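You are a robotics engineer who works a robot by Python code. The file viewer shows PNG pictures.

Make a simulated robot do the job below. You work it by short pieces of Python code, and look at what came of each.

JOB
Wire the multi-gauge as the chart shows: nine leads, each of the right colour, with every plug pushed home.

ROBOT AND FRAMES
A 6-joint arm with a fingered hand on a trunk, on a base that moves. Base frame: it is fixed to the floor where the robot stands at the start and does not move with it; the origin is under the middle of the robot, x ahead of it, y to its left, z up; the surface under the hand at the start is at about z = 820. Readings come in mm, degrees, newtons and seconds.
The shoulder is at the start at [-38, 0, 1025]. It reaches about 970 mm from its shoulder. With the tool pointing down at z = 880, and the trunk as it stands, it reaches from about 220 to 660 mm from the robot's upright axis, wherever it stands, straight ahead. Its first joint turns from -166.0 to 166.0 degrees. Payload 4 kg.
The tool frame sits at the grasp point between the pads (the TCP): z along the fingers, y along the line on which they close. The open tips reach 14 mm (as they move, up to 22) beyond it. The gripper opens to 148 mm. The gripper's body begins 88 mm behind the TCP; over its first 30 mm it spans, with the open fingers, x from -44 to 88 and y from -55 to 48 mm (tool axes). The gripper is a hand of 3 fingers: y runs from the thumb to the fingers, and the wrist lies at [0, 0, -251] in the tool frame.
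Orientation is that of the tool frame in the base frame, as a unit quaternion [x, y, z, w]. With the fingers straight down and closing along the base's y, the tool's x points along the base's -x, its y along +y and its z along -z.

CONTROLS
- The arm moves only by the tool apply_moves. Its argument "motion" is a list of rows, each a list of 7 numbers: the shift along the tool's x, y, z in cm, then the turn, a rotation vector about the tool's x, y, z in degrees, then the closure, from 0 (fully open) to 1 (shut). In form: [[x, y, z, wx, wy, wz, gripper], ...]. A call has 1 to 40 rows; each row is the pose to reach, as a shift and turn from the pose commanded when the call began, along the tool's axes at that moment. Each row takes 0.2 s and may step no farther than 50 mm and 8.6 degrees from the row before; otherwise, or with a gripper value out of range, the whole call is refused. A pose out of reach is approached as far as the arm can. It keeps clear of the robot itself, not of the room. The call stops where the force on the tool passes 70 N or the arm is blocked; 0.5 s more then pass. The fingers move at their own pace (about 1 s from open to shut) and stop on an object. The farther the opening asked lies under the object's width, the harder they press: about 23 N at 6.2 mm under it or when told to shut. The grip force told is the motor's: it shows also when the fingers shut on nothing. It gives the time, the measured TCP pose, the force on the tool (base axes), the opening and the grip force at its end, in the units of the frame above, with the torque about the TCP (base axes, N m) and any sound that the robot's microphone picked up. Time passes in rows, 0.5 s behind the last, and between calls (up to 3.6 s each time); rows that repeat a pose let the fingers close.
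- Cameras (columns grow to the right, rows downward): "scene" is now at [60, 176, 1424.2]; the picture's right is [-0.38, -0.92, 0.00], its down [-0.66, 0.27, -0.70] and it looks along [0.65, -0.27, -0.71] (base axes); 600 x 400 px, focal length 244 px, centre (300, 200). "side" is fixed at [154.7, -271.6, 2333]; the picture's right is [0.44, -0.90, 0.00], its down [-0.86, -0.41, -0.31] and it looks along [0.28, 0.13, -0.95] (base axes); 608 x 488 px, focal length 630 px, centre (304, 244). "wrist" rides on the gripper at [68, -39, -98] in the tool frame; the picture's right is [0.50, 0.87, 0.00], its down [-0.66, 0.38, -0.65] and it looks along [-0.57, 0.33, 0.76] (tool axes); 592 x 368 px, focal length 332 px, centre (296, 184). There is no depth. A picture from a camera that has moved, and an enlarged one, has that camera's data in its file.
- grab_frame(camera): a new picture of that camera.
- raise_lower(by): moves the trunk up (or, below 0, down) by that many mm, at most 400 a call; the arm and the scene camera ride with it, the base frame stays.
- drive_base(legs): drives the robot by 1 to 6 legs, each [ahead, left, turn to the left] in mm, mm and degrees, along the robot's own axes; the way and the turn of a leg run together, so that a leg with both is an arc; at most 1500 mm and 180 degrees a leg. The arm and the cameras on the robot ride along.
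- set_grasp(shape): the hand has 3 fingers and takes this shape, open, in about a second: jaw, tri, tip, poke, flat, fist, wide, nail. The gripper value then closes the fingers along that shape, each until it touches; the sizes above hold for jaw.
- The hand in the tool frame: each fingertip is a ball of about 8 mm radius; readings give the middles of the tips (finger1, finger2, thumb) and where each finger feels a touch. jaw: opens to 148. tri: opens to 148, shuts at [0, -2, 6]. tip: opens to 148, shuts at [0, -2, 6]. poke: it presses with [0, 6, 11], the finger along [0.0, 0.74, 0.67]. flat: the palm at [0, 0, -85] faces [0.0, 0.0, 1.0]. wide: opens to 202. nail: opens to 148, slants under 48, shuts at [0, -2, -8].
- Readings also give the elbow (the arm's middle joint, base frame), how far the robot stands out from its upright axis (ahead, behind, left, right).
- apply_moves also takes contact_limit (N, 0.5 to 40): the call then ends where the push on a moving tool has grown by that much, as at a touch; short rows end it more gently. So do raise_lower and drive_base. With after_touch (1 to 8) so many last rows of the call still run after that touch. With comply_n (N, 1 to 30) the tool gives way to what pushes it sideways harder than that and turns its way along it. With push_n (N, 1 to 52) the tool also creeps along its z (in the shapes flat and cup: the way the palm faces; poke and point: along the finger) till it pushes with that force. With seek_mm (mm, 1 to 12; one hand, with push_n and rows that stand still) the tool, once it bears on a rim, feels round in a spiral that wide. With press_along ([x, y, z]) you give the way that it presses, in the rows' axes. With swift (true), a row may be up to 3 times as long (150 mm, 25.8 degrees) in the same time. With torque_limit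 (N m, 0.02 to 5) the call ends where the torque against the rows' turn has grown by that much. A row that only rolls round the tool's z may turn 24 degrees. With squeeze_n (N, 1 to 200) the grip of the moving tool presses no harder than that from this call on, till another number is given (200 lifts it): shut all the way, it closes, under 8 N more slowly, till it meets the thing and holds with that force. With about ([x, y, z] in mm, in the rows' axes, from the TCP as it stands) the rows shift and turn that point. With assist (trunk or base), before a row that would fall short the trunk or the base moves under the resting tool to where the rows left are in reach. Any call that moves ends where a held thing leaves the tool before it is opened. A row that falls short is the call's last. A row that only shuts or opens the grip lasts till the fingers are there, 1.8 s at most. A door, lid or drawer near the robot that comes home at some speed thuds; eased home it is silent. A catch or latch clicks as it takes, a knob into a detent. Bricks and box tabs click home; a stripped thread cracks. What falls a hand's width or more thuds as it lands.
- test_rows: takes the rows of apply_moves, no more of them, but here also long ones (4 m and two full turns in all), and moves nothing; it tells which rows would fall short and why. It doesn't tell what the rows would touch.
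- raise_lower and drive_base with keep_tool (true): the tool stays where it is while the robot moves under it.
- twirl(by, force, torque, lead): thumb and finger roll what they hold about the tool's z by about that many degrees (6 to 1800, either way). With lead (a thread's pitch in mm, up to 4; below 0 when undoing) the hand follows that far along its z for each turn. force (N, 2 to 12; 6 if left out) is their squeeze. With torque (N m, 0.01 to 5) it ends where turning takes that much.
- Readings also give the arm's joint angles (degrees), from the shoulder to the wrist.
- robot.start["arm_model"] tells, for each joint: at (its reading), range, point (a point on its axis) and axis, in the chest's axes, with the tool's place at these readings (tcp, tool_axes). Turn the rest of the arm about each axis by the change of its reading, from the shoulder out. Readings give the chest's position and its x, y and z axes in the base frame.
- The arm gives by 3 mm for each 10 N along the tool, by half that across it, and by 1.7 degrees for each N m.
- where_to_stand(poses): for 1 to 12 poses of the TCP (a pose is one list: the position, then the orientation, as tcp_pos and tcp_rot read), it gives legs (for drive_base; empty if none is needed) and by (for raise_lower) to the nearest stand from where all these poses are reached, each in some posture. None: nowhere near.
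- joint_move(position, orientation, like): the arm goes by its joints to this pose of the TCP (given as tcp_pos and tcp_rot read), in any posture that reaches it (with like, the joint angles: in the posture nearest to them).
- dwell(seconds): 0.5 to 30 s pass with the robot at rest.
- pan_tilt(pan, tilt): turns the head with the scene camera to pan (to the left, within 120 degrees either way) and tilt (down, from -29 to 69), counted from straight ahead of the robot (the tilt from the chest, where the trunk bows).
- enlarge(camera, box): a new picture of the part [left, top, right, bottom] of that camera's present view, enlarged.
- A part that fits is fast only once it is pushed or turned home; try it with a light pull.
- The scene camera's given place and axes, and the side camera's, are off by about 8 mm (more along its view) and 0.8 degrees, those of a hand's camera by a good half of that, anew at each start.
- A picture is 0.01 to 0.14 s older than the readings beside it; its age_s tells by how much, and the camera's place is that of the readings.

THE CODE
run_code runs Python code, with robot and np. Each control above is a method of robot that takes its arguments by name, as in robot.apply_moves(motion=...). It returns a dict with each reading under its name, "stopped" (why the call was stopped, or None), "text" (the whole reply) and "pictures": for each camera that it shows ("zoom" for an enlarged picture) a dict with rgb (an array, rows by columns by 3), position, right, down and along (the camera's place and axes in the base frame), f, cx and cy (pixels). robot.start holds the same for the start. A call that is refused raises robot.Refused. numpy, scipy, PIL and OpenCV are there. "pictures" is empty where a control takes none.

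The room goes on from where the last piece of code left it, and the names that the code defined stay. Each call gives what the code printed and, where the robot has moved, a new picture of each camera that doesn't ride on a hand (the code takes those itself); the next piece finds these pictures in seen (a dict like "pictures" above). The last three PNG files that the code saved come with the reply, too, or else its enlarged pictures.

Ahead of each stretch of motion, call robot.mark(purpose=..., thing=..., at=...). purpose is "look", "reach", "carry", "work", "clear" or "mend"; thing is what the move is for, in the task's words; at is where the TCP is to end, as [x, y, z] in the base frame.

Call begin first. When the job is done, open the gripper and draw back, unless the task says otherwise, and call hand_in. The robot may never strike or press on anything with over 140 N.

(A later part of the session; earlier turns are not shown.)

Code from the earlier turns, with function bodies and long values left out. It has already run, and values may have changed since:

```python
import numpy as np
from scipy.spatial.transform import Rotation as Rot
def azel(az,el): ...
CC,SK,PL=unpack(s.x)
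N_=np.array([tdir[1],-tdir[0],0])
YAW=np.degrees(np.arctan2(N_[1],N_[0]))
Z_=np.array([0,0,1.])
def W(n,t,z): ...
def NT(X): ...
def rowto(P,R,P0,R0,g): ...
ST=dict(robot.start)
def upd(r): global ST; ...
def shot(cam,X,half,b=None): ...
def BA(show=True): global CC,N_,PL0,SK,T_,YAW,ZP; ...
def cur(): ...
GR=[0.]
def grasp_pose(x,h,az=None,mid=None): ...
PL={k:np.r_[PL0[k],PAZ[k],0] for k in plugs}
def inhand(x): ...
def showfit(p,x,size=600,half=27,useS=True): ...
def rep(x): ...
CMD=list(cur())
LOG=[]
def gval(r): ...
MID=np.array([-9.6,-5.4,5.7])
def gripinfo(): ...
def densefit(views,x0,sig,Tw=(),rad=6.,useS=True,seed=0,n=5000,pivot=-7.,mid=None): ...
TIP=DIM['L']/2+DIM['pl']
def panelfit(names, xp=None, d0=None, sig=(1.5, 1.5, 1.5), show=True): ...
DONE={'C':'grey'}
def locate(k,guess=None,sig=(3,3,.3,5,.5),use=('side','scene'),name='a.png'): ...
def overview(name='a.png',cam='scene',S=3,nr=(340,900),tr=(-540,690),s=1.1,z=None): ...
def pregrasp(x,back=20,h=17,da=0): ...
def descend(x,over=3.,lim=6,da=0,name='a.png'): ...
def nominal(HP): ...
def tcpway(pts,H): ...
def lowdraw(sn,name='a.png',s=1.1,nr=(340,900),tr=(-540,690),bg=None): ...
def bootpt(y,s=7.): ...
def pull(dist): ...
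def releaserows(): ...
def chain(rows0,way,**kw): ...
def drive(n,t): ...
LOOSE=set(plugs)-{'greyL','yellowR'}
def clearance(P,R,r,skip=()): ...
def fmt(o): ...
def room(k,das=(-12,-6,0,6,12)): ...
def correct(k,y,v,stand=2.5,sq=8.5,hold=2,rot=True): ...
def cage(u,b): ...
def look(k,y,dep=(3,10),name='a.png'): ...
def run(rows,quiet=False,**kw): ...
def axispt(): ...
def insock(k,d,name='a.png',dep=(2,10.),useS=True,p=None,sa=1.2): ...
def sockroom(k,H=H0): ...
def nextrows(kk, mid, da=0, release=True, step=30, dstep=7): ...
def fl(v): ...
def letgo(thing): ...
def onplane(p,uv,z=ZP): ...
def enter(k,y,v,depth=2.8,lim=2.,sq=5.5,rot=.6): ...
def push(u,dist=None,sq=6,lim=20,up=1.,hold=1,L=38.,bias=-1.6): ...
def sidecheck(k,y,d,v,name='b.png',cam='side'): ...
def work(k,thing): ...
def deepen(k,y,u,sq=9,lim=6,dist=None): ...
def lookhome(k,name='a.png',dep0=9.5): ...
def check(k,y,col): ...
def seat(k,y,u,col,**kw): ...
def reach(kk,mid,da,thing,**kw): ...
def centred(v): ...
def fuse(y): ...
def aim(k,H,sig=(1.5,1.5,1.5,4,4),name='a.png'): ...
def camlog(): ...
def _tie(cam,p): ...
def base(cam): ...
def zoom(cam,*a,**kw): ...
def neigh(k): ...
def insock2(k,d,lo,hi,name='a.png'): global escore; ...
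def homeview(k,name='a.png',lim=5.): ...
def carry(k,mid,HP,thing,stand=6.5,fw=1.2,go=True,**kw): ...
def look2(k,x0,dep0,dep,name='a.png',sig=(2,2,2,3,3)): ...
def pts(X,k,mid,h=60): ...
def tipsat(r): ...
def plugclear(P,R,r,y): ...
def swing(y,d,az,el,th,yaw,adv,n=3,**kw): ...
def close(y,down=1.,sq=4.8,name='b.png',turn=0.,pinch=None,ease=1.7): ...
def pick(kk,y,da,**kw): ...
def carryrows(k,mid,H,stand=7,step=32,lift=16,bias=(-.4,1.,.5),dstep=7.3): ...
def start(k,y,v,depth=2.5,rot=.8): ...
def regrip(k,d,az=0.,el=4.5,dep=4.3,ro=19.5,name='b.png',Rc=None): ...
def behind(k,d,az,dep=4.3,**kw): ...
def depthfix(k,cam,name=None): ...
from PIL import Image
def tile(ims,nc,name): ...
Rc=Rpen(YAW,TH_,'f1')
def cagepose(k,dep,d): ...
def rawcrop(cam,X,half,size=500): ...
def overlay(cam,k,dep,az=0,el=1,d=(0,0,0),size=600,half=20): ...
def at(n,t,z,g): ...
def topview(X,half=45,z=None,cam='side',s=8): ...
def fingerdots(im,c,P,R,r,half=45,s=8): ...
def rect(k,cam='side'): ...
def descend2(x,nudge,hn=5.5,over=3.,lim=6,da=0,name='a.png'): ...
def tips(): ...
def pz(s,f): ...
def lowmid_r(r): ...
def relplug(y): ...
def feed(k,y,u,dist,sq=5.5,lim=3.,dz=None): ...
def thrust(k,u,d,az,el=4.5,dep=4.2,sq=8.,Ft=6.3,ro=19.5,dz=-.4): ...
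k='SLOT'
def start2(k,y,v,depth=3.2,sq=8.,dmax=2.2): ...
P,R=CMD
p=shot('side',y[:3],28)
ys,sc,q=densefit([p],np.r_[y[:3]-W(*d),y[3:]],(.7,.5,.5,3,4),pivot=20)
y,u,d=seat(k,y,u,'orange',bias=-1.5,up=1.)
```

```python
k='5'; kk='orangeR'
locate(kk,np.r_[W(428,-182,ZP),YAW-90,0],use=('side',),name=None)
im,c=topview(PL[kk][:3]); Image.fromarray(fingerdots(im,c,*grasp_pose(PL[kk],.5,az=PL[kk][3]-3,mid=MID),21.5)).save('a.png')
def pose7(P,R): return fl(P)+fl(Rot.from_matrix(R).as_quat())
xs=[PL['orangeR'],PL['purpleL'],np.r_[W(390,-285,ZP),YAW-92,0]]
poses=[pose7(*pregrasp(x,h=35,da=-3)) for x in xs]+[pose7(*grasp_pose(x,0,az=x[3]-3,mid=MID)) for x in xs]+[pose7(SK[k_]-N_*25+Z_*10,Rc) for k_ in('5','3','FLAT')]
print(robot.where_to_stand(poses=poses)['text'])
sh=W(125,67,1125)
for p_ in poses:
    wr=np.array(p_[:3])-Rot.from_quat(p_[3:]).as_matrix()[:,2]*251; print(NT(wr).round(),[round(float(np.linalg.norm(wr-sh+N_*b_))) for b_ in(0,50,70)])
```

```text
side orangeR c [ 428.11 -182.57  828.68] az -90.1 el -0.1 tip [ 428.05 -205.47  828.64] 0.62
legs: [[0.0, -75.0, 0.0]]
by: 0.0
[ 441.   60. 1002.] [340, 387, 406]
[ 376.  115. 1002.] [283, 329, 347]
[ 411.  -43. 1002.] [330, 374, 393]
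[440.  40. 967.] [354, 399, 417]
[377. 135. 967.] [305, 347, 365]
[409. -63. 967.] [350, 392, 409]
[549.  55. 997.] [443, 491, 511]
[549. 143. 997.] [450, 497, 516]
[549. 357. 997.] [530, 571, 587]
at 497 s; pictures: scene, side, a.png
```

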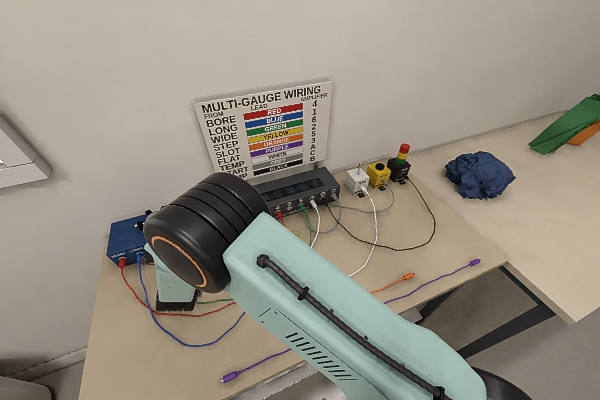

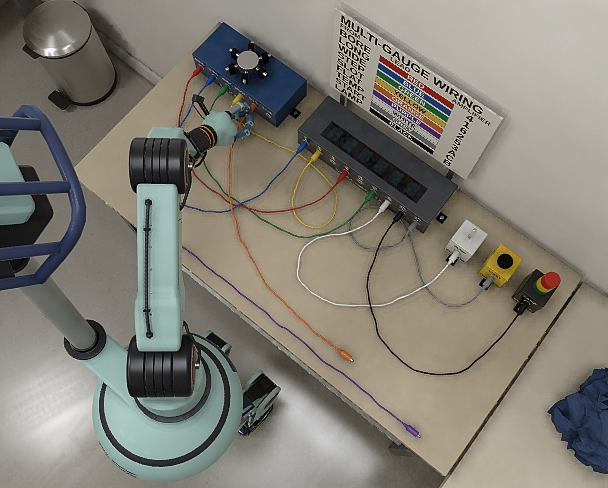

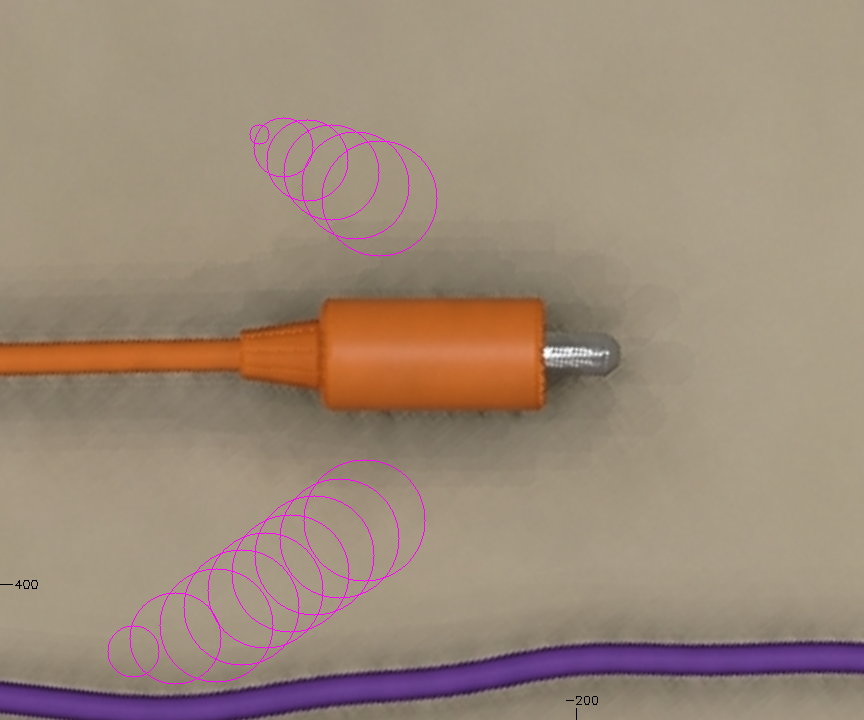

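```python
letgo('orange plug at SLOT')
P0,R0=cur()
robot.mark(purpose='reach',thing='orange lead, right plug',at=fl(grasp_pose(PL[kk],0,az=PL[kk][3]-3,mid=MID)[0]))
ST.pop('touch',None); r=upd(robot.drive_base(legs=[[-100,0,0]])); print(r['text'])
P1,R1=cur(); CMD[:]=[P1+R1@R0.T@(CMD[0]-P0),R1@R0.T@CMD[1]]; print(NT(P1),NT(P1-P0))
print(panelfit(['FLAT'],None,d0=[0,1,0]))
```

```text
t 498.6 ntz [745.   403.78 891.6 ] err [ 0.2  -1.31 -0.45] [-0.    0.11  0.06] F [ 0.14 -0.17 -0.7 ] gap 27.3 gf 0.1 stop   
time_s: 500.1
tcp_pos: [715.3, 251.8, 892.6]
tcp_rot: [0.857, 0.13, 0.465, 0.182]
wrist_force: [0.0, 0.9, -0.1]
moment: [0.02, -0.01, 0.02]
finger_gap: 27.8
gripper_force: 0.0
shape: jaw
fingertips: [[18.5, 11.2, 5.8], [-18.2, 11.6, 5.6], [-0.2, -21.8, 6.2]]
joint angles: [-41.0, 48.1, 0.0, 101.2, 56.1, -46.6, 32.6]
elbow: [355.6, 191.4, 1316.8]
trunk travel left (down, up): [-275.0, 42.0]
robot x, y, heading: [86.6, 49.7, -12.5]
stands out: [594.0, 278.0, 433.0, 260.0]
chest position: [32.1, 61.1, 1129.6]
chest axes: [[0.9665, -0.22, -0.132], [0.2219, 0.9751, 0.0], [0.1287, -0.0293, 0.9913]]
head pan, tilt: [-22.6, 45.3]
[641.64 404.16 892.6 ] [-103.36    0.39    1.  ]
 panel shift [-0.52  0.45 -0.58] sd [0.63 0.33 0.35] {'FLAT': [(86, 90, 0.01), (90, 90, -0.02)]}
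[-0.52  0.45 -0.58]
at 500 s; pictures: scene, side, 3080_zoom.png
```

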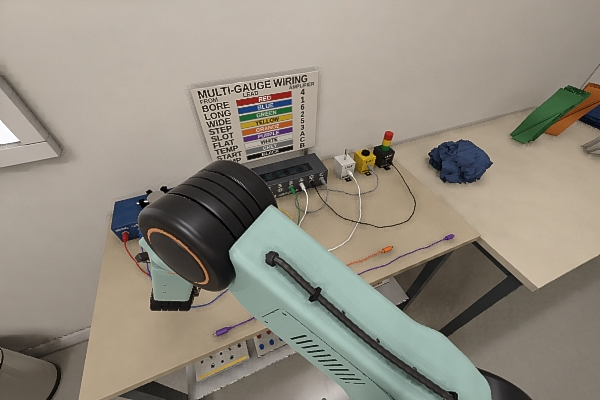

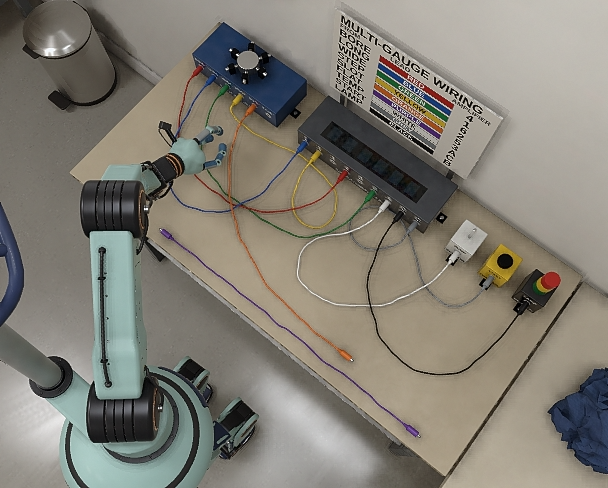

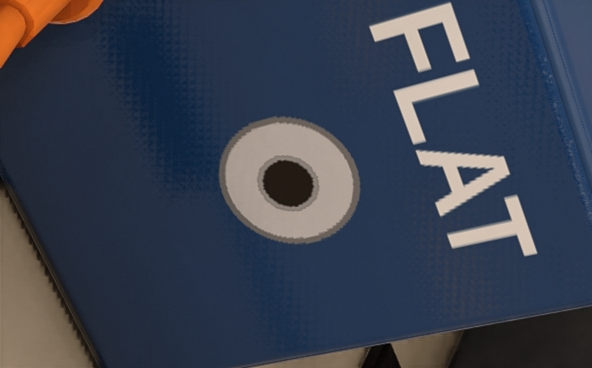

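```python
mid=[(610,290,92,-32),(515,60,85,-76)]
y=reach(kk,mid,-3.5,'orange lead, right plug',step=46,dstep=7.7)
```

```text
18 rows; clearance {'table': (14.7, 21, 17)} | every row is in reach
t 504.1 ntz [ 432.56 -159.13  858.3 ] err [ 3.09 -1.94  0.24] [0.1  0.18 0.04] F [0.27 0.16 0.3 ] gap 27.5 gf 0.0 stop   
 table orangeR c [ 427.06 -184.67  826.79] az -89.1 el 1.2 tip [ 427.42 -207.56  827.26] moved [-1.04 -2.1  -1.89] 1.0 sc 103.2 res 0.045 257
at 504 s; pictures: scene, side, a.png
```

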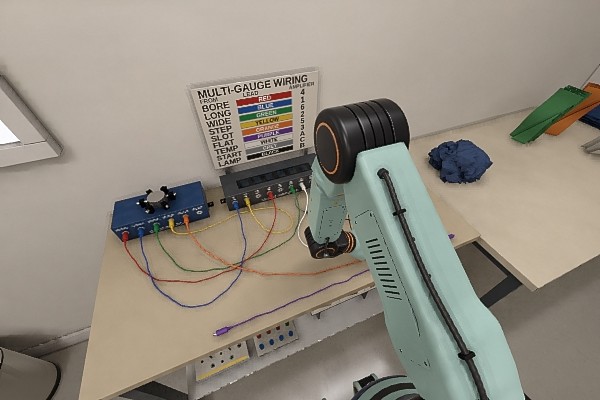

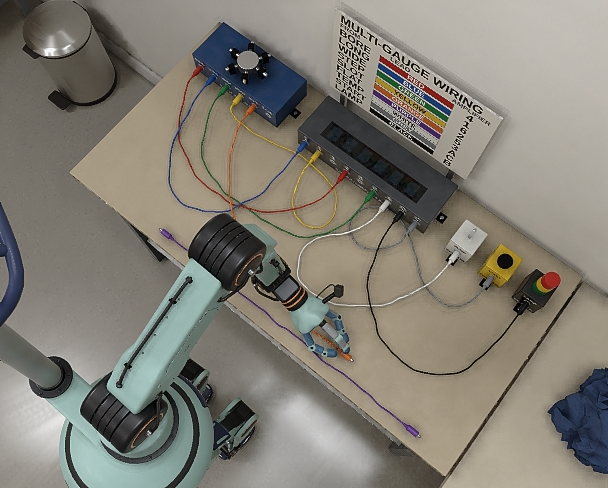

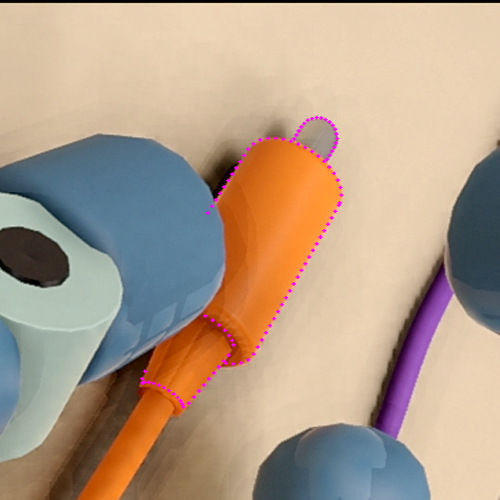

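```python
y[4]=0; y[:3]=y[:3]*.6+PL[kk][:3]*.4+N_*.8
y=descend(y,da=-3.5); y=close(y,down=2.,sq=4.8,ease=2.7); LOOSE.discard(kk); HP=inhand(y); relplug(y)
mid=[(440,-172,45,-84),(530,-105,75,-60),(630,-12,88,-30),(695,42,82,-10),(742,55,58,-2)]
rows,H,_=carry(k,mid,HP,'orange lead, right plug to 5',go=False,step=44,bias=(-1,.3,0))
```

```text
t 506.6 ntz [ 428.25 -178.06  840.4 ] err [ 3.05 -1.59  0.  ] [-0.07 -0.04  0.17] F [0.03 0.31 2.7 ] gap 26.3 gf 0.1 stop stopped in row 7: the force on the tool changed by as much as was aske  
 tips(fw,left,up) [[15.8, -0.4, 15.8], [-0.1, -19.1, -11.4], [-0.3, 17.9, -12.3]] sep 37.0 touch [None, [0.8, -22.1, -21.4], [5.4, 16.4, -21.4]] gf 0.1
 at table c [ 427.34 -183.32  827.75] az -89.2 el 0.9 tip [ 427.65 -206.21  828.12] sc 125.1 0.047 307 in hand [  5.28  -0.7  -12.65] [3.21 0.84]
 above axis [1.3 0.4] shift -0.4 0.3
t 508.4 ntz [ 427.33 -175.81  837.5 ] err [ 2.47 -1.   -0.25] [-0.07 -0.04  0.17] F [ 0.21 -0.47  0.3 ] gap 20.3 gf 2.6 stop   
 tips(fw,left,up) [[9.1, 0.7, 10.2], [-0.3, -13.0, -7.7], [0.4, 13.5, -10.2]] sep 26.5 touch [None, [-0.1, -7.1, -9.5], [2.3, 8.7, -11.5]] gf 2.6
 plug c [ 427.32 -182.18  828.4 ] az -88.4 el 0.7 tip [ 427.95 -205.07  828.66] sc 100.4 res 0.05 235 in hand [ 6.35  0.25 -9.11] [4.01 0.58]
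 tips rel plug (along,left,up) [[3.0, 0.3, 19.3], [-7.5, -12.7, 1.5], [-5.0, 13.6, -1.0]] touch [None, [-6.9, -6.9, -0.3], [-3.5, 8.7, -2.3]] gf 2.6
18 rows; clearance {'table': (-1.5, 27, 0), 'plug4': (13.2, 47, 17), 'plug6': (13.1, 27, 17)} | every row is in reach
not run
at 508 s; pictures: scene, side, a.png, b.png
```

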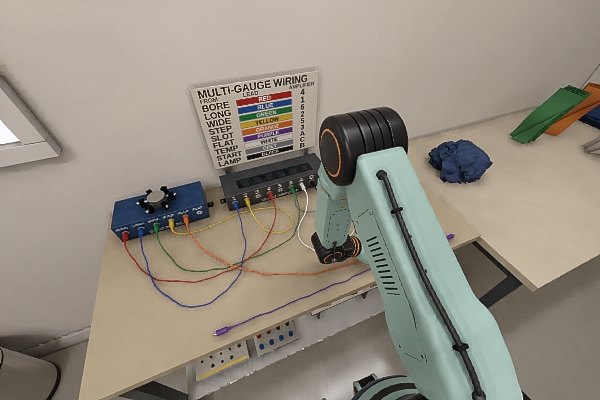

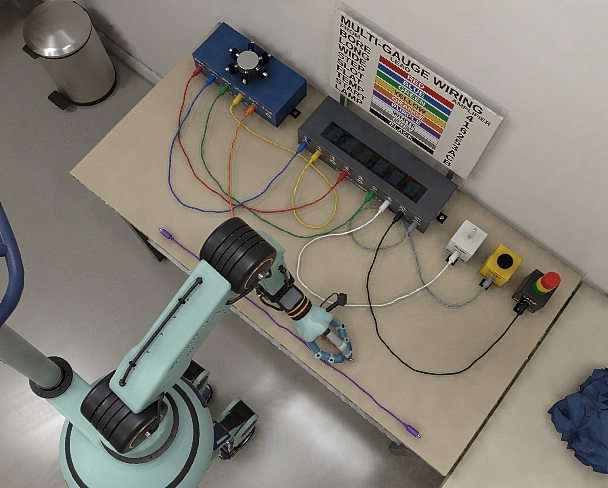

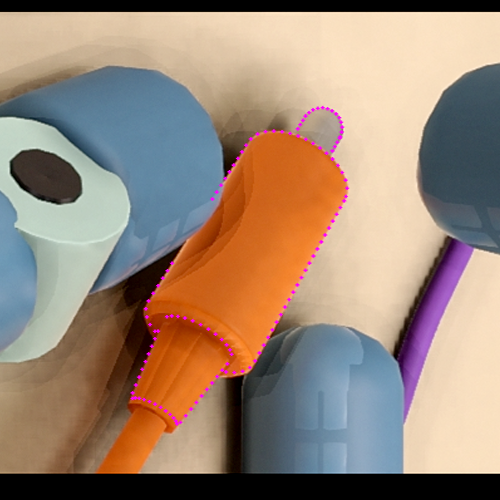

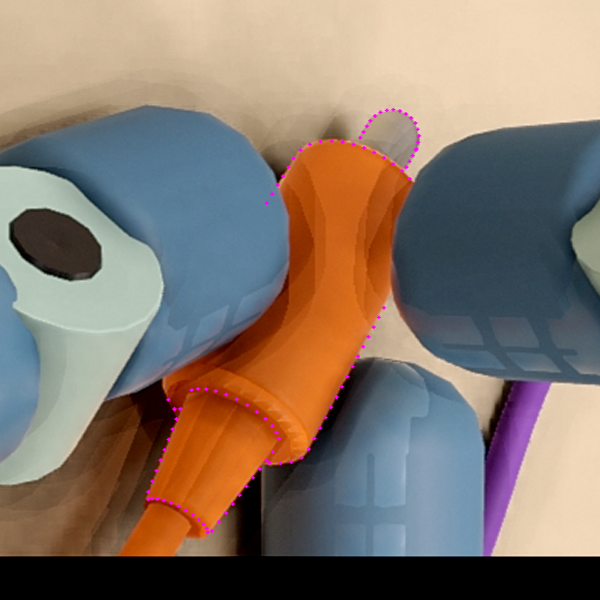

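```python
y,d,v=carry(k,mid,HP,'orange lead, right plug to 5',step=44,bias=(-1,.3,0)); relplug(y)
```

```text
18 rows; clearance {'table': (-1.5, 27, 0), 'plug4': (13.2, 47, 17), 'plug6': (13.1, 27, 17)} | every row is in reach
t 512.5 ntz [754.49  57.25 871.7 ] err [ 0.03  0.46 -0.61] [ 0.17 -0.14  0.08] F [ 0.01  0.41 -0.2 ] gap 17.6 gf 3.1 stop   
 tips(fw,left,up) [[8.7, 0.0, 9.3], [1.0, -12.4, -8.7], [1.2, 12.9, -9.1]] sep 25.3 touch [None, [0.7, -6.2, -8.9], [1.0, 7.0, -10.6]] gf 3.1
 plug c [761.29  56.58 862.05] az 1.0 el 3.6 tip [784.14  56.96 863.49] sc 84.8 res 0.066 235 in hand [ 7.27 -0.27 -9.32] [4.47 6.26]
 panel shift [-1.25  0.31  0.09] sd [0.32 0.25 0.35] {'5': [(86, 90, 0.01), (75, 82, 0.01)]}
 fingers say [ 0.2 -0.5] shift along sight 0.1
 to go [ 6.43 -1.1  -1.37]
 side: sock 0.94 plug 97.3 223 v [ 6.03 -1.64 -1.86] joint [ 6.48 -1.31 -1.6 ] misfit [-0.45 -0.33 -0.24]
 tips rel plug (along,left,up) [[3.5, 0.1, 18.5], [-7.2, -11.5, 1.4], [-5.0, 13.7, 0.9]] touch [None, [-6.9, -5.4, 1.2], [-5.8, 7.8, -0.5]] gf 3.1
at 513 s; pictures: scene, side, a.png, b.png
```

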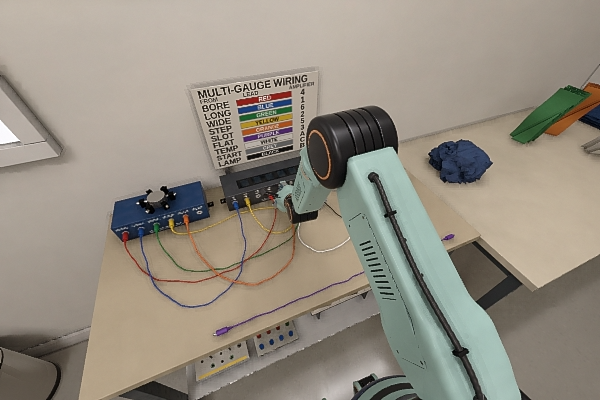

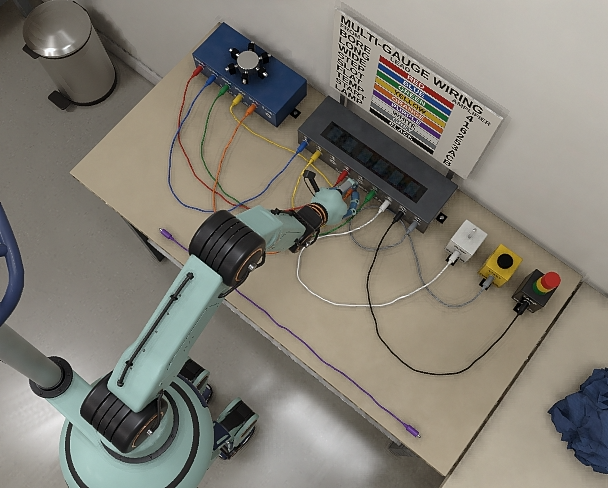

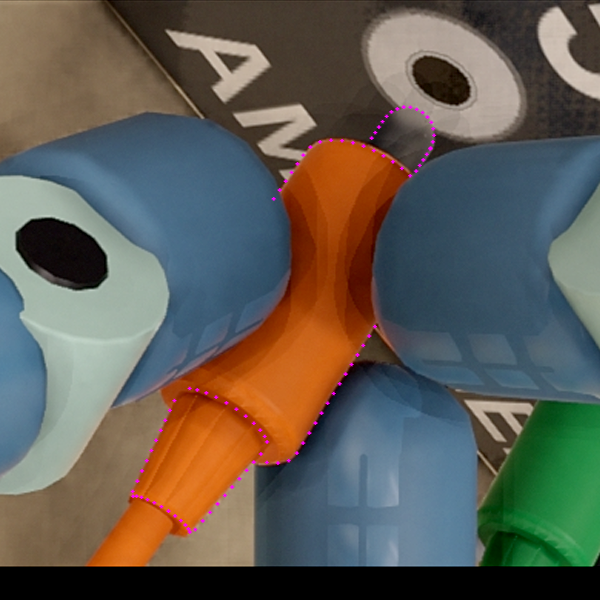

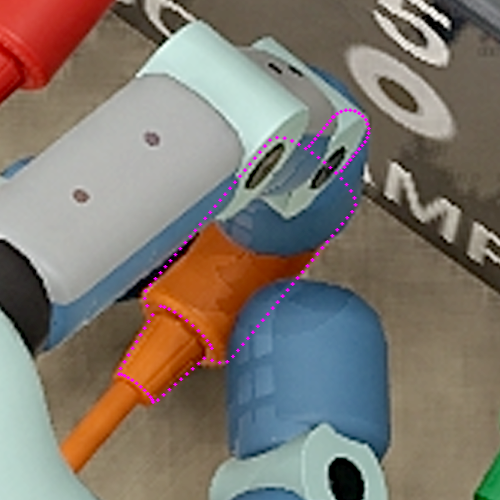

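```python
work(k,'orange plug into 5')
y,u,d,v=start2(k,y,np.array([6.45,-1.25,-1.5]))
```

```text
t 514.5 ntz [764.84  55.5  870.9 ] err [-0.   -0.04  0.09] [0.14 0.01 0.05] F [-0.49 -0.11  0.1 ] gap 18.9 gf 2.9 stop stopped in row 6: the force on the tool changed by as much as was aske  
 tips(fw,left,up) [[9.6, -0.4, 10.0], [1.8, -12.7, -8.0], [1.2, 12.9, -9.1]] sep 25.6 touch [None, [0.2, -6.8, -9.1], [0.7, 6.2, -10.5]] gf 2.9
 plug c [771.34  54.63 861.03] az 3.4 el 3.5 tip [794.15  55.97 862.43] sc 93.4 res 0.05 249 in hand [ 7.02 -0.48 -9.54] [6.89 6.29]
 panel shift [0.05 0.81 1.06] sd [0.71 0.55 0.81] {'5': [(10, 22, 0.04), (22, 50, 0.02)]}
 to go [-2.24  0.33  0.59]
 in socket 5: depth 1.9 az 3.3 el 3.4 (touch [2.4 4.1]) off [-0.06 -0.23] score 71/111 in hand [ 6.64 -0.1  -9.06]
 depth 1.8 miss 0.09 sight -0.8
 tips rel plug (along,left,up) [[4.7, -0.4, 19.2], [-6.4, -11.5, 2.1], [-4.0, 14.0, 1.0]] touch [None, [-7.5, -5.5, 1.2], [-5.5, 7.3, -0.3]] gf 2.9
 plug below tips by 1.6
t 516.2 ntz [769.95  57.38 869.7 ] err [-1.83  1.26 -0.88] [0.11 0.1  0.03] F [-6.35  0.4   0.  ] gap 15.8 gf 7.7 stop   
 tips(fw,left,up) [[3.7, -0.3, 5.0], [1.5, -12.1, -6.6], [0.1, 12.0, -9.1]] sep 24.1 touch [None, [1.7, -6.3, -7.6], [1.1, 6.8, -8.6]] gf 7.7
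 panel shift [0.74 1.11 0.26] sd [0.53 0.45 0.66] {'5': [(24, 26, 0.02), (40, 46, 0.0)]}
 in socket 5: depth 4.0 az 0.9 el 4.5 (touch [-2.5  1.7]) off [ 0.07 -0.1 ] score 60/101 in hand [ 4.35 -0.78 -8.86]
 boot in hand [-15.91  -2.39 -11.52]
at 516 s; pictures: scene, side, b.png, a.png
```

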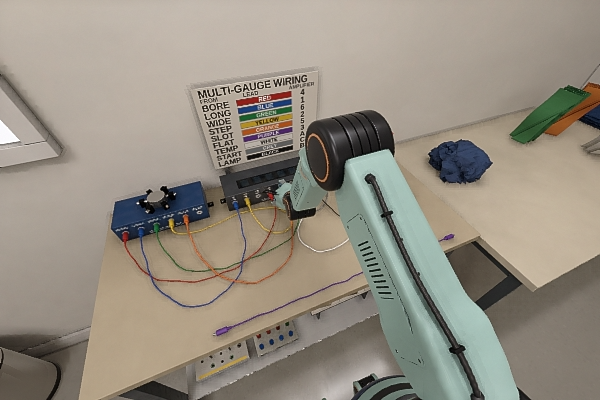

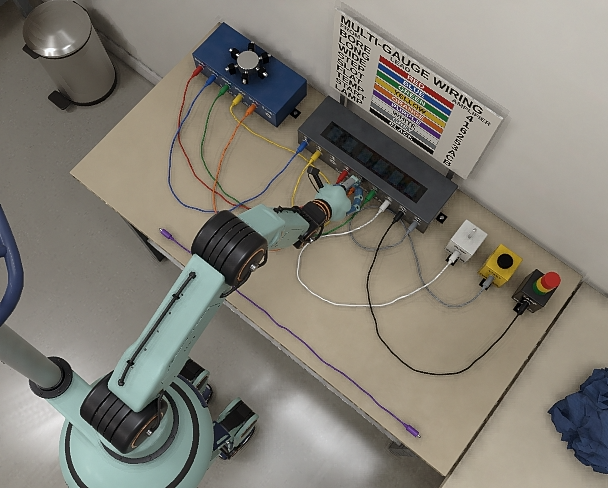

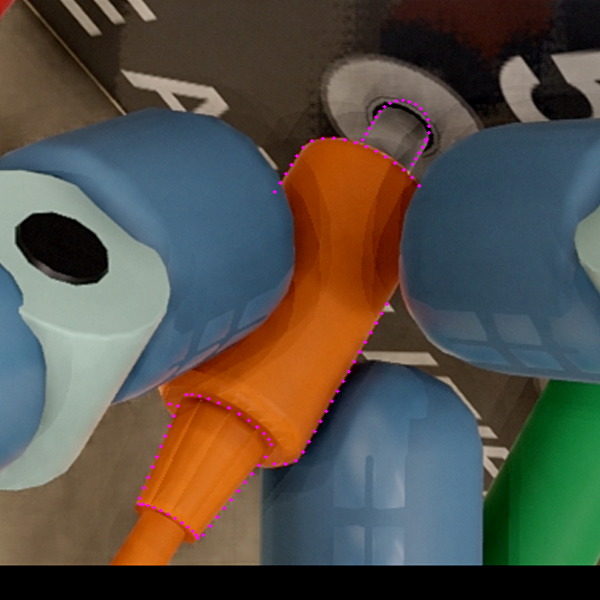

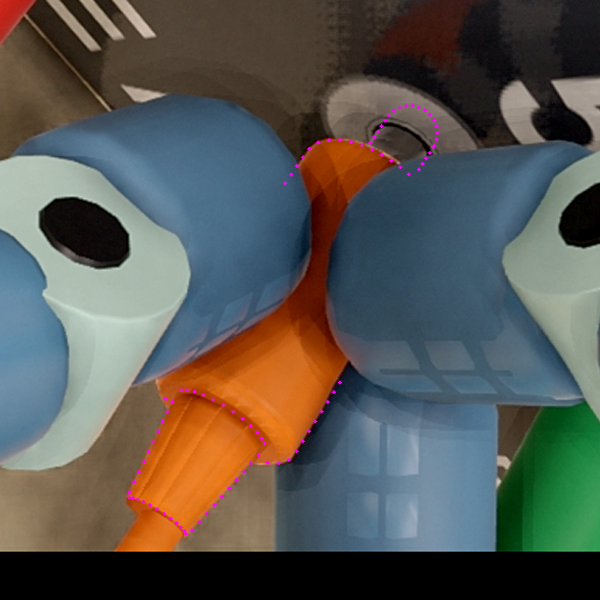

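```python
def behind2(k,d,az,dep=4.2,**kw):
    y,u,d,b=regrip(k,d,az=az,dep=dep,**kw)
    if u[0]>2.5 and np.abs(b-[2.3,-.7,-6.4]).max()<5: cage(u,b-np.array([.9,0,0])); return look2(k,y,u[0]-.3,(2,u[0]+.8))[:3]
    print('NOT caged'); return y,u,d
y,u,d=behind2(k,np.array([.3,.9,.3]),-1.,dep=4.0,ro=19.)
```

```text
regrip shift [-17.86   0.39  -4.14] gap 22.2
t 517.5 ntz [750.47  56.44 865.4 ] err [-0.05 -0.07 -1.04] [-0.06  0.35  0.01] F [-0.41 -0.91  0.2 ] gap 18.0 gf 0.0 stop   
 plug c [771.79  57.14 861.61] az -2.5 el 0.5 tip [794.67  56.13 861.8 ] sc 92.4 res 0.056 247 in hand [21.34  0.7  -3.66] [-2.54  0.82]
 panel shift [-0.64  1.12  0.53] sd [0.56 0.33 0.45] {'5': [(18, 18, 0.04), (51, 56, 0.01)]}
 in socket 5: depth 4.7 az 2.8 el 8.6 (touch [0. 2.]) off [-0.06 -0.21] score 90/139 in hand [22.81 -0.78 -5.7 ]
 boot in hand [ 2.58 -1.77 -8.89]
t 519.2 ntz [750.67  56.48 866.8 ] err [-0.73 -0.87 -1.51] [-0.03  0.4   0.16] F [-2.1   0.65  0.2 ] gap 7.5 gf 4.7 stop   
 tips(fw,left,up) [[9.9, -0.6, 6.2], [2.1, -9.2, -6.5], [2.9, 9.3, -7.2]] sep 18.5 touch [[9.6, -0.3, 0.4], [3.6, -3.5, -5.8], [3.0, 3.4, -7.1]] gf 4.7
 plug c [774.06  54.65 860.58] az 1.3 el 1.6 tip [796.94  55.18 861.21] sc 50.2 res 0.061 169 in hand [23.43 -1.89 -6.06] [1.17 1.99]
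 panel shift [-0.5   0.23  0.21] sd [0.56 0.34 0.45] {'5': [(5, 5, -0.02), (60, 60, 0.01)]}
 in socket 5: depth 4.2 az 0.2 el 0.6 (touch [-1.1  2.9]) off [-0.11 -0.02] score 55/82 in hand [22.   -1.   -4.71]
 boot in hand [ 1.5  -1.02 -5.08]
at 519 s; pictures: scene, side, b.png, a.png
```

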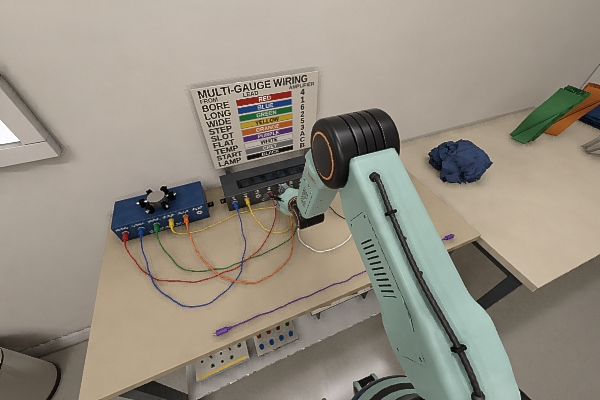

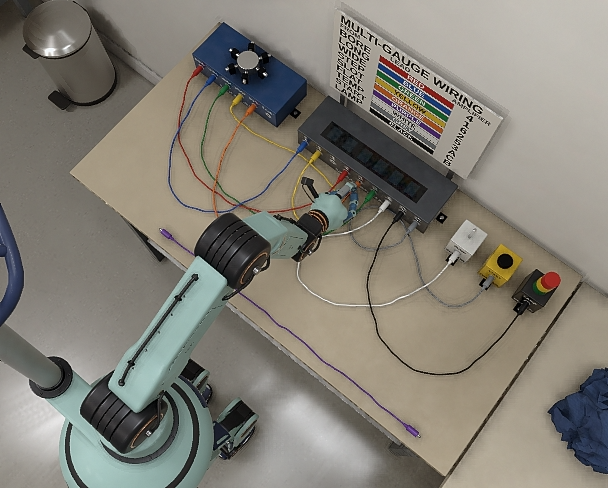

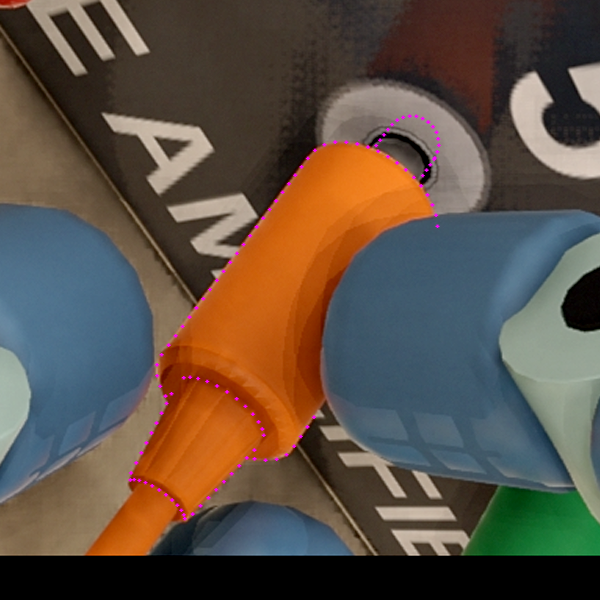

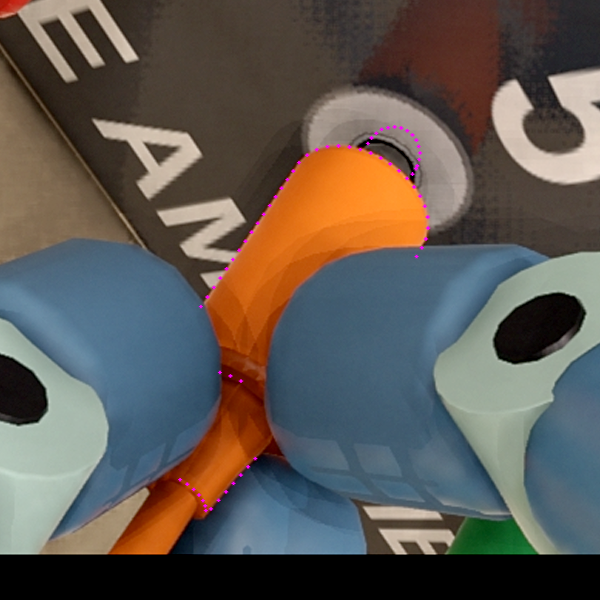

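```python
print(LOG[-2:]); print(k,u,DONE); print(NT(cur()[0]),NT(CMD[0]),GR); gripinfo()
Image.fromarray(rawcrop('wrist',SK[k]-N_*18,28,600)).save('a.png')
```

```text
[(517.5, array([750.47,  56.44, 865.4 ]), array([-0.05, -0.07, -1.04]), array([-0.06,  0.35,  0.01]), None), (519.2, array([750.67,  56.48, 866.8 ]), array([-0.73, -0.87, -1.51]), array([-0.03,  0.4 ,  0.16]), None)]
5 [ 4.18  0.21  0.63 -0.11 -0.02] {'C': 'grey', '2': 'yellow', 'STEP': 'yellow', 'WIDE': 'green', 'BORE': 'red', '4': 'red', '6': 'green', 'START': 'grey', 'TEMP': 'white', 'A': 'white', 'LAMP': 'black', 'B': 'black', 'LONG': 'blue', '1': 'blue', 'SLOT': 'orange'}
[750.67  56.48 866.8 ] [751.4   57.35 868.31] [1.0]
 tips(fw,left,up) [[9.9, -0.6, 6.2], [2.1, -9.2, -6.5], [2.9, 9.3, -7.2]] sep 18.5 touch [[9.6, -0.3, 0.4], [3.6, -3.5, -5.8], [3.0, 3.4, -7.1]] gf 4.7
at 519 s; pictures: a.png
```

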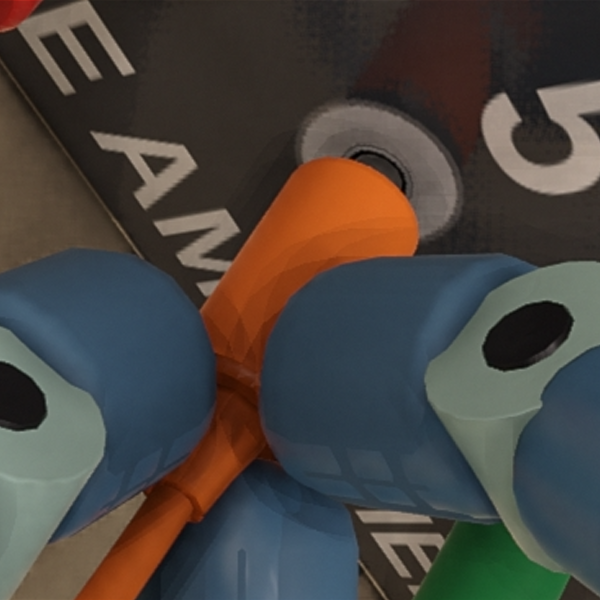

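```python
work(k,'orange plug into 5')
u=np.array([4.2,0.,1.6,0,0])
y,u,d=seat(k,y,u,'orange',bias=-.4,up=1.); gripinfo()
m=overview('c.png','scene',S=3)
```

```text
t 521.1 ntz [758.43  55.28 869.2 ] err [-5.76 -1.68 -0.51] [-0.09  0.64  0.1 ] F [-11.44   0.27  -0.4 ] gap 7.9 gf 5.6 stop   snap
 tips(fw,left,up) [[8.0, -1.1, 4.8], [1.6, -9.5, -7.8], [2.9, 9.3, -7.2]] sep 18.7 touch [[9.9, -0.0, -0.6], [4.0, -3.9, -8.1], [3.7, 5.1, -7.2]] gf 5.6
 dist 12.8 heard snap
 plug c [779.21  54.23 861.95] az -0.5 el -0.1 tip [802.1   54.01 861.92] sc 54.7 res 0.034 144 in hand [20.85 -1.07 -7.03] [-0.65  0.56]
 panel shift [-0.28 -0.82  0.82] sd [0.71 0.44 0.63] {'5': [(0, 0, None), (35, 40, 0.01)]}
 in socket 5: depth 9.8 az -0.9 el -0.3 (touch [-2.3  2.5]) off [-0.09 -0.01] score 52/75 in hand [20.1  -0.52 -6.15]
t 522.4 ntz [756.46  57.6  866.9 ] err [ 1.28  0.65 -1.61] [-0.07  0.16 -0.11] F [ 2.55 -0.86 -0.1 ] gap 7.1 gf 5.8 stop   
 pull mean F [ 1.64 -0.41  0.27]
 plug c [779.71  56.55 860.69] az -1.2 el -0.7 tip [802.6   56.08 860.41] sc 53.6 res 0.039 152 in hand [23.27 -1.   -6.15] [-1.05 -0.54]
 panel shift [ 0.21  1.55 -0.19] sd [0.69 0.44 0.58] {'5': [(0, 0, None), (34, 44, 0.01)]}
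 in socket 5: depth 9.5 az -0.1 el 1.2 (touch [-0.2  3.2]) off [-0.02 -0.04] score 53/79 in hand [22.19 -0.5  -5.4 ]
{'C': 'grey', '2': 'yellow', 'STEP': 'yellow', 'WIDE': 'green', 'BORE': 'red', '4': 'red', '6': 'green', 'START': 'grey', 'TEMP': 'white', 'A': 'white', 'LAMP': 'black', 'B': 'black', 'LONG': 'blue', '1': 'blue', 'SLOT': 'orange', '5': 'orange'}
 tips(fw,left,up) [[8.0, -0.6, 5.7], [2.6, -9.4, -6.6], [2.9, 9.3, -7.2]] sep 18.6 touch [[11.8, 0.1, 0.6], [2.6, -3.6, -7.0], [1.9, 2.7, -7.0]] gf 5.8
at 522 s; pictures: scene, side, a.png, b.png, c.png
```

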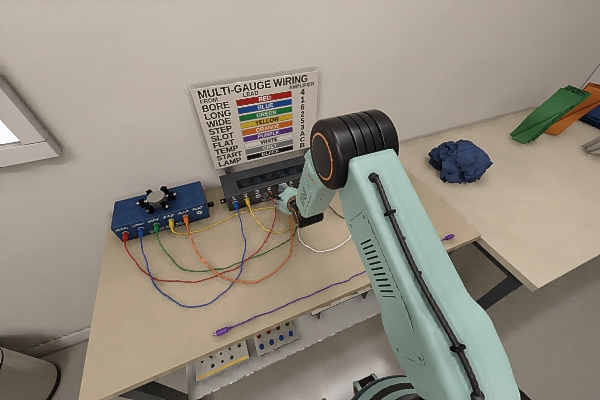

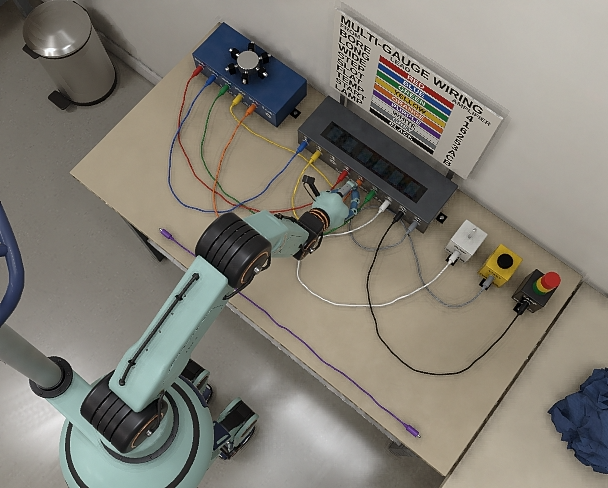

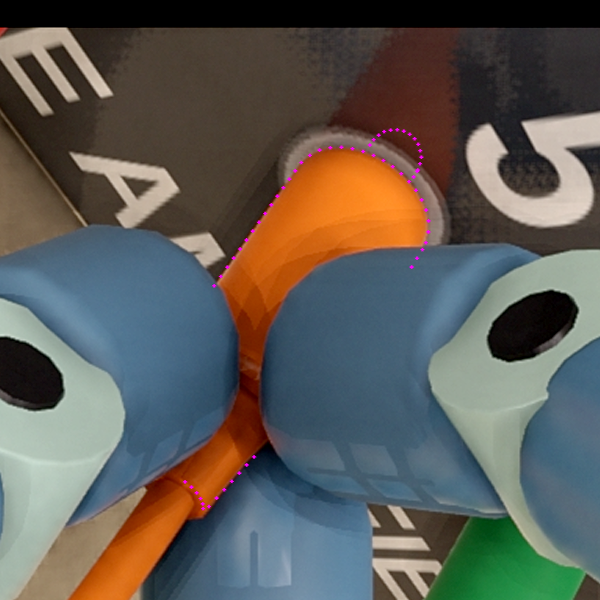

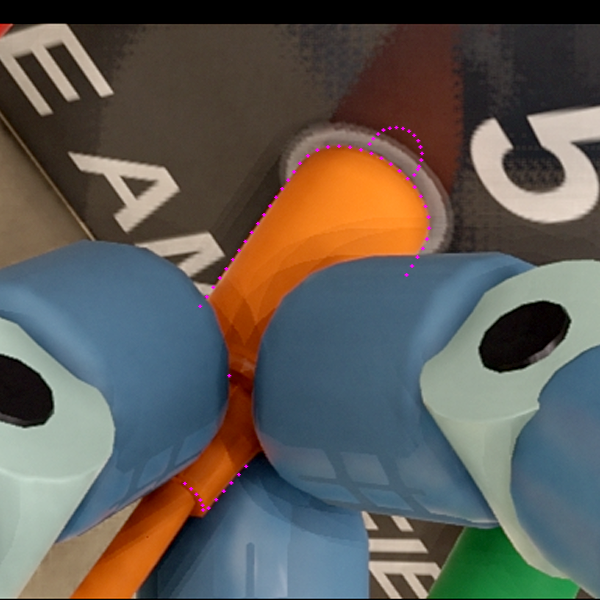

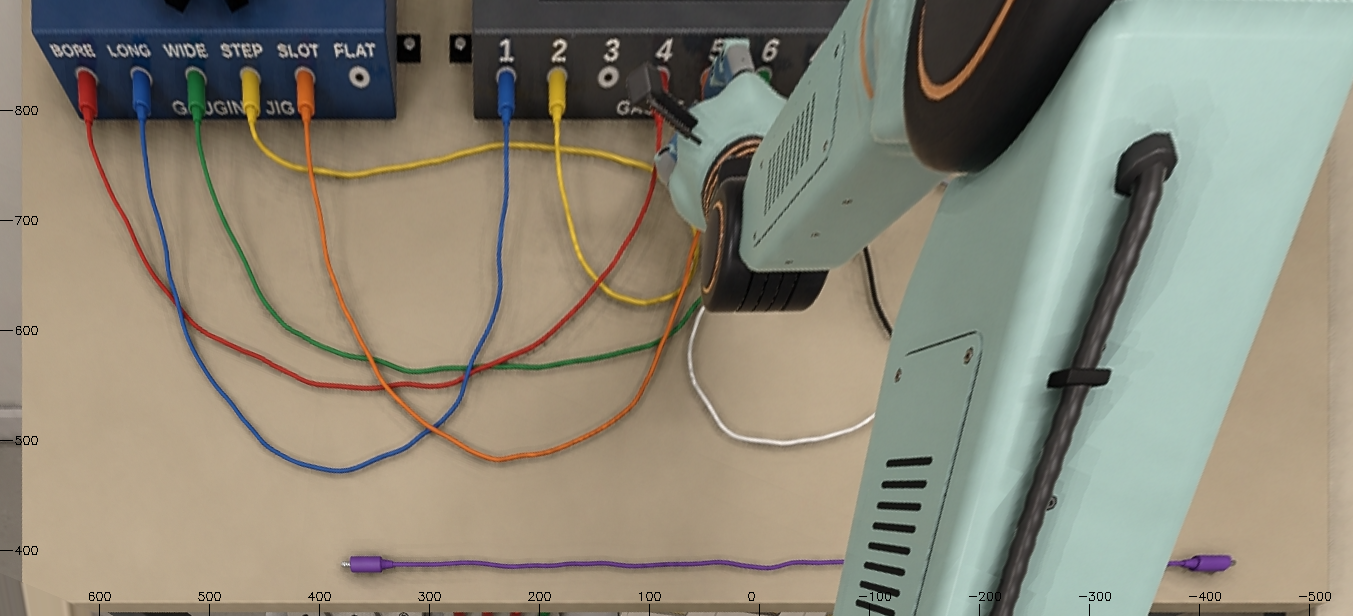

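```python
k='FLAT'; kk='purpleL'
locate(kk,use=('side','scene'),name=None); sockroom(k)
letgo('orange plug at 5')
mid=[(705,85,100,10),(590,190,95,52),(470,285,70,82)]
y=reach(kk,mid,-1,'purple lead, left plug',step=46,dstep=7.5)
tile([rect(k_) for k_ in('5','4','6','A')],2,'b.png')
```

```text
side purpleL c [386.12 357.02 828.69] az 91.0 el 0.1 tip [385.71 379.91 828.74] 0.61
scene purpleL c [385.96 356.74 828.64] az 89.4 el -0.1 tip [386.18 379.63 828.58] 0.58
-10 feed {'jig': (4.7, 0), 'plugSLOT': (3.5, 50), 'table': (30.2, 27)} open {'jig': (2.6, 0), 'plugSLOT': (1.7, 50), 'table': (28.9, 21)}
0 feed {'jig': (4.7, 0), 'plugSLOT': (10.5, 50), 'table': (30.2, 27)} open {'jig': (2.6, 0), 'plugSLOT': (8.9, 48), 'table': (28.9, 21)}
10 feed {'jig': (4.8, 0), 'table': (30.2, 27)} open {'jig': (2.8, 0), 'plugSLOT': (13.8, 43), 'table': (28.9, 21)}
cage {'table': (20.8, 21)} home {'jig': (13.5, 0), 'plugSLOT': (14.9, 48), 'table': (27.7, 27)}
t 523.7 ntz [748.16  56.22 892.6 ] err [ 0.98 -0.73 -1.91] [-0.17  0.26 -0.03] F [-0.36  0.23 -0.1 ] gap 28.0 gf 0.1 stop   
16 rows; clearance {'table': (14.7, 21, 15)} | every row is in reach
t 527.4 ntz [386.75 331.32 859.1 ] err [ 0.65 -0.26  1.04] [0.1  0.21 0.03] F [-0.22  0.05 -0.1 ] gap 28.2 gf 0.0 stop   
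 table purpleL c [387.41 359.65 827.29] az 91.0 el 1.3 tip [387.01 382.54 827.82] moved [ 1.3   2.63 -1.4 ] -0.0 sc 90.3 res 0.045 237
at 527 s; pictures: scene, side, a.png, b.png
```

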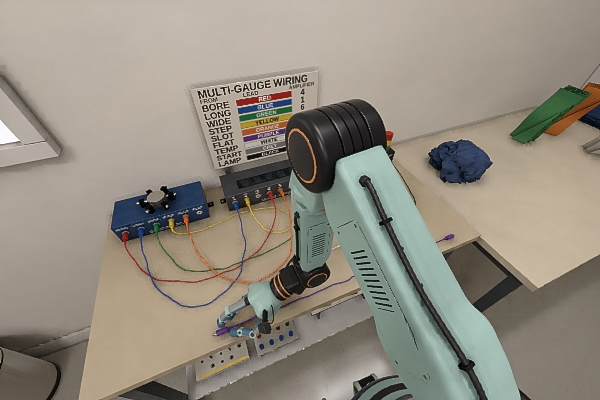

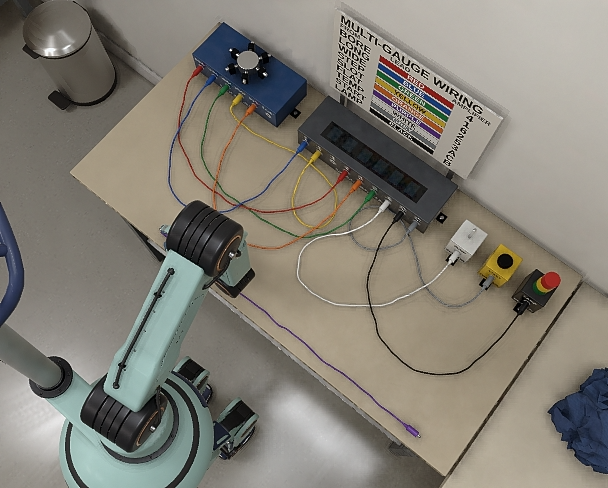

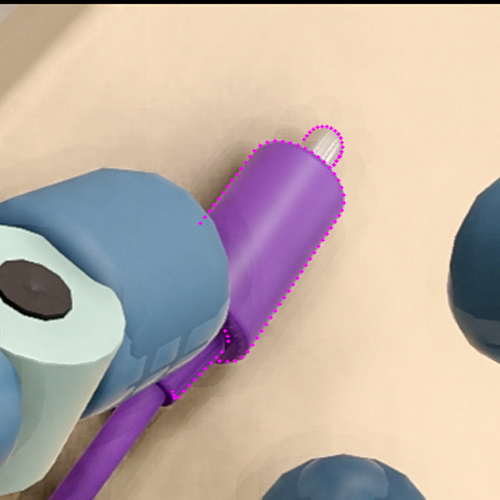

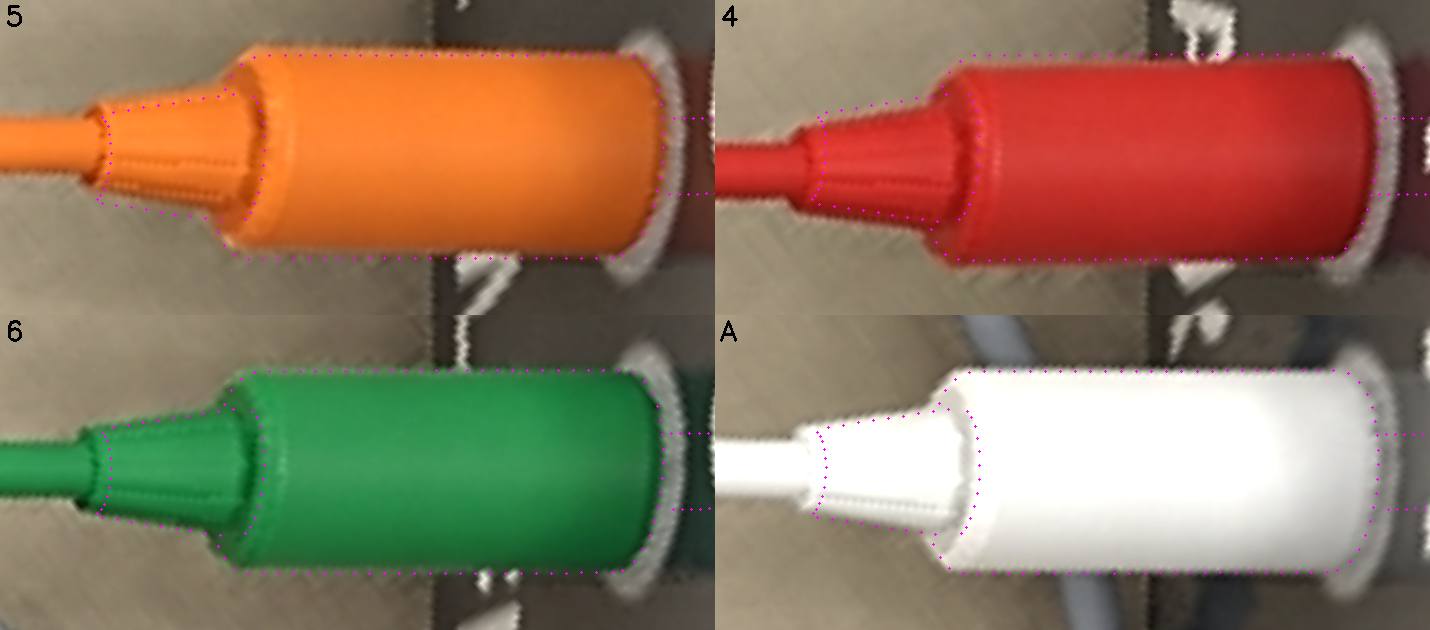

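```python
y[4]=0; y[:3]=y[:3]*.6+PL[kk][:3]*.4; y[3]=YAW+90.6
y=descend(y,da=-1); y=close(y,down=2.,sq=4.8,ease=2.7); LOOSE.discard(kk); HP=inhand(y); relplug(y)
mid=[(400,378,42,85),(520,400,68,62),(650,378,80,26),(742,357,58,2)]
rows,H,_=carry(k,mid,HP,'purple lead, left plug to FLAT',go=False,step=40,bias=(-.7,1.,.3))
```

```text
t 529.6 ntz [385.24 350.16 840.4 ] err [-0.95 -3.28  0.  ] [0.   0.16 0.12] F [0.55 0.74 3.5 ] gap 26.7 gf 0.1 stop stopped in row 7: the force on the tool changed by as much as was aske  
 tips(fw,left,up) [[16.2, -0.3, 15.9], [-0.8, -19.1, -12.0], [-0.3, 17.3, -11.1]] sep 36.5 touch [None, [1.4, -20.7, -19.4], [5.7, 16.0, -20.7]] gf 0.1
 at table c [385.9  355.18 828.99] az 90.7 el 1.0 tip [385.61 378.08 829.38] sc 110.9 0.032 298 in hand [  5.03  -0.67 -11.41] [1.01 0.96]
 above axis [-0.5  0.4] shift 0.1 0.4
t 531.2 ntz [386.03 350.74 836.9 ] err [-0.02 -1.21 -0.98] [-0.03  0.2   0.04] F [0.61 1.37 2.1 ] gap 23.9 gf 4.3 stop   
 tips(fw,left,up) [[9.7, -0.4, 9.6], [0.3, -13.0, -6.8], [-0.5, 13.4, -9.1]] sep 26.5 touch [None, [-0.0, -6.1, -7.8], [1.9, 8.9, -12.9]] gf 4.3
 plug c [385.73 356.36 829.4 ] az 94.7 el 0.9 tip [383.84 379.18 829.74] sc 90.4 res 0.038 237 in hand [ 5.62  0.31 -7.49] [5.1  0.87]
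 tips rel plug (along,left,up) [[4.3, -1.1, 17.0], [-6.5, -12.8, 0.7], [-5.0, 13.6, -1.5]] touch [None, [-6.2, -5.9, -0.2], [-3.0, 8.9, -5.3]] gf 4.3
19 rows; clearance {'table': (-1.3, 27, 0), 'plugSLOT': (14.1, 48, 18)} | every row is in reach
not run
at 531 s; pictures: scene, side, a.png, b.png
```

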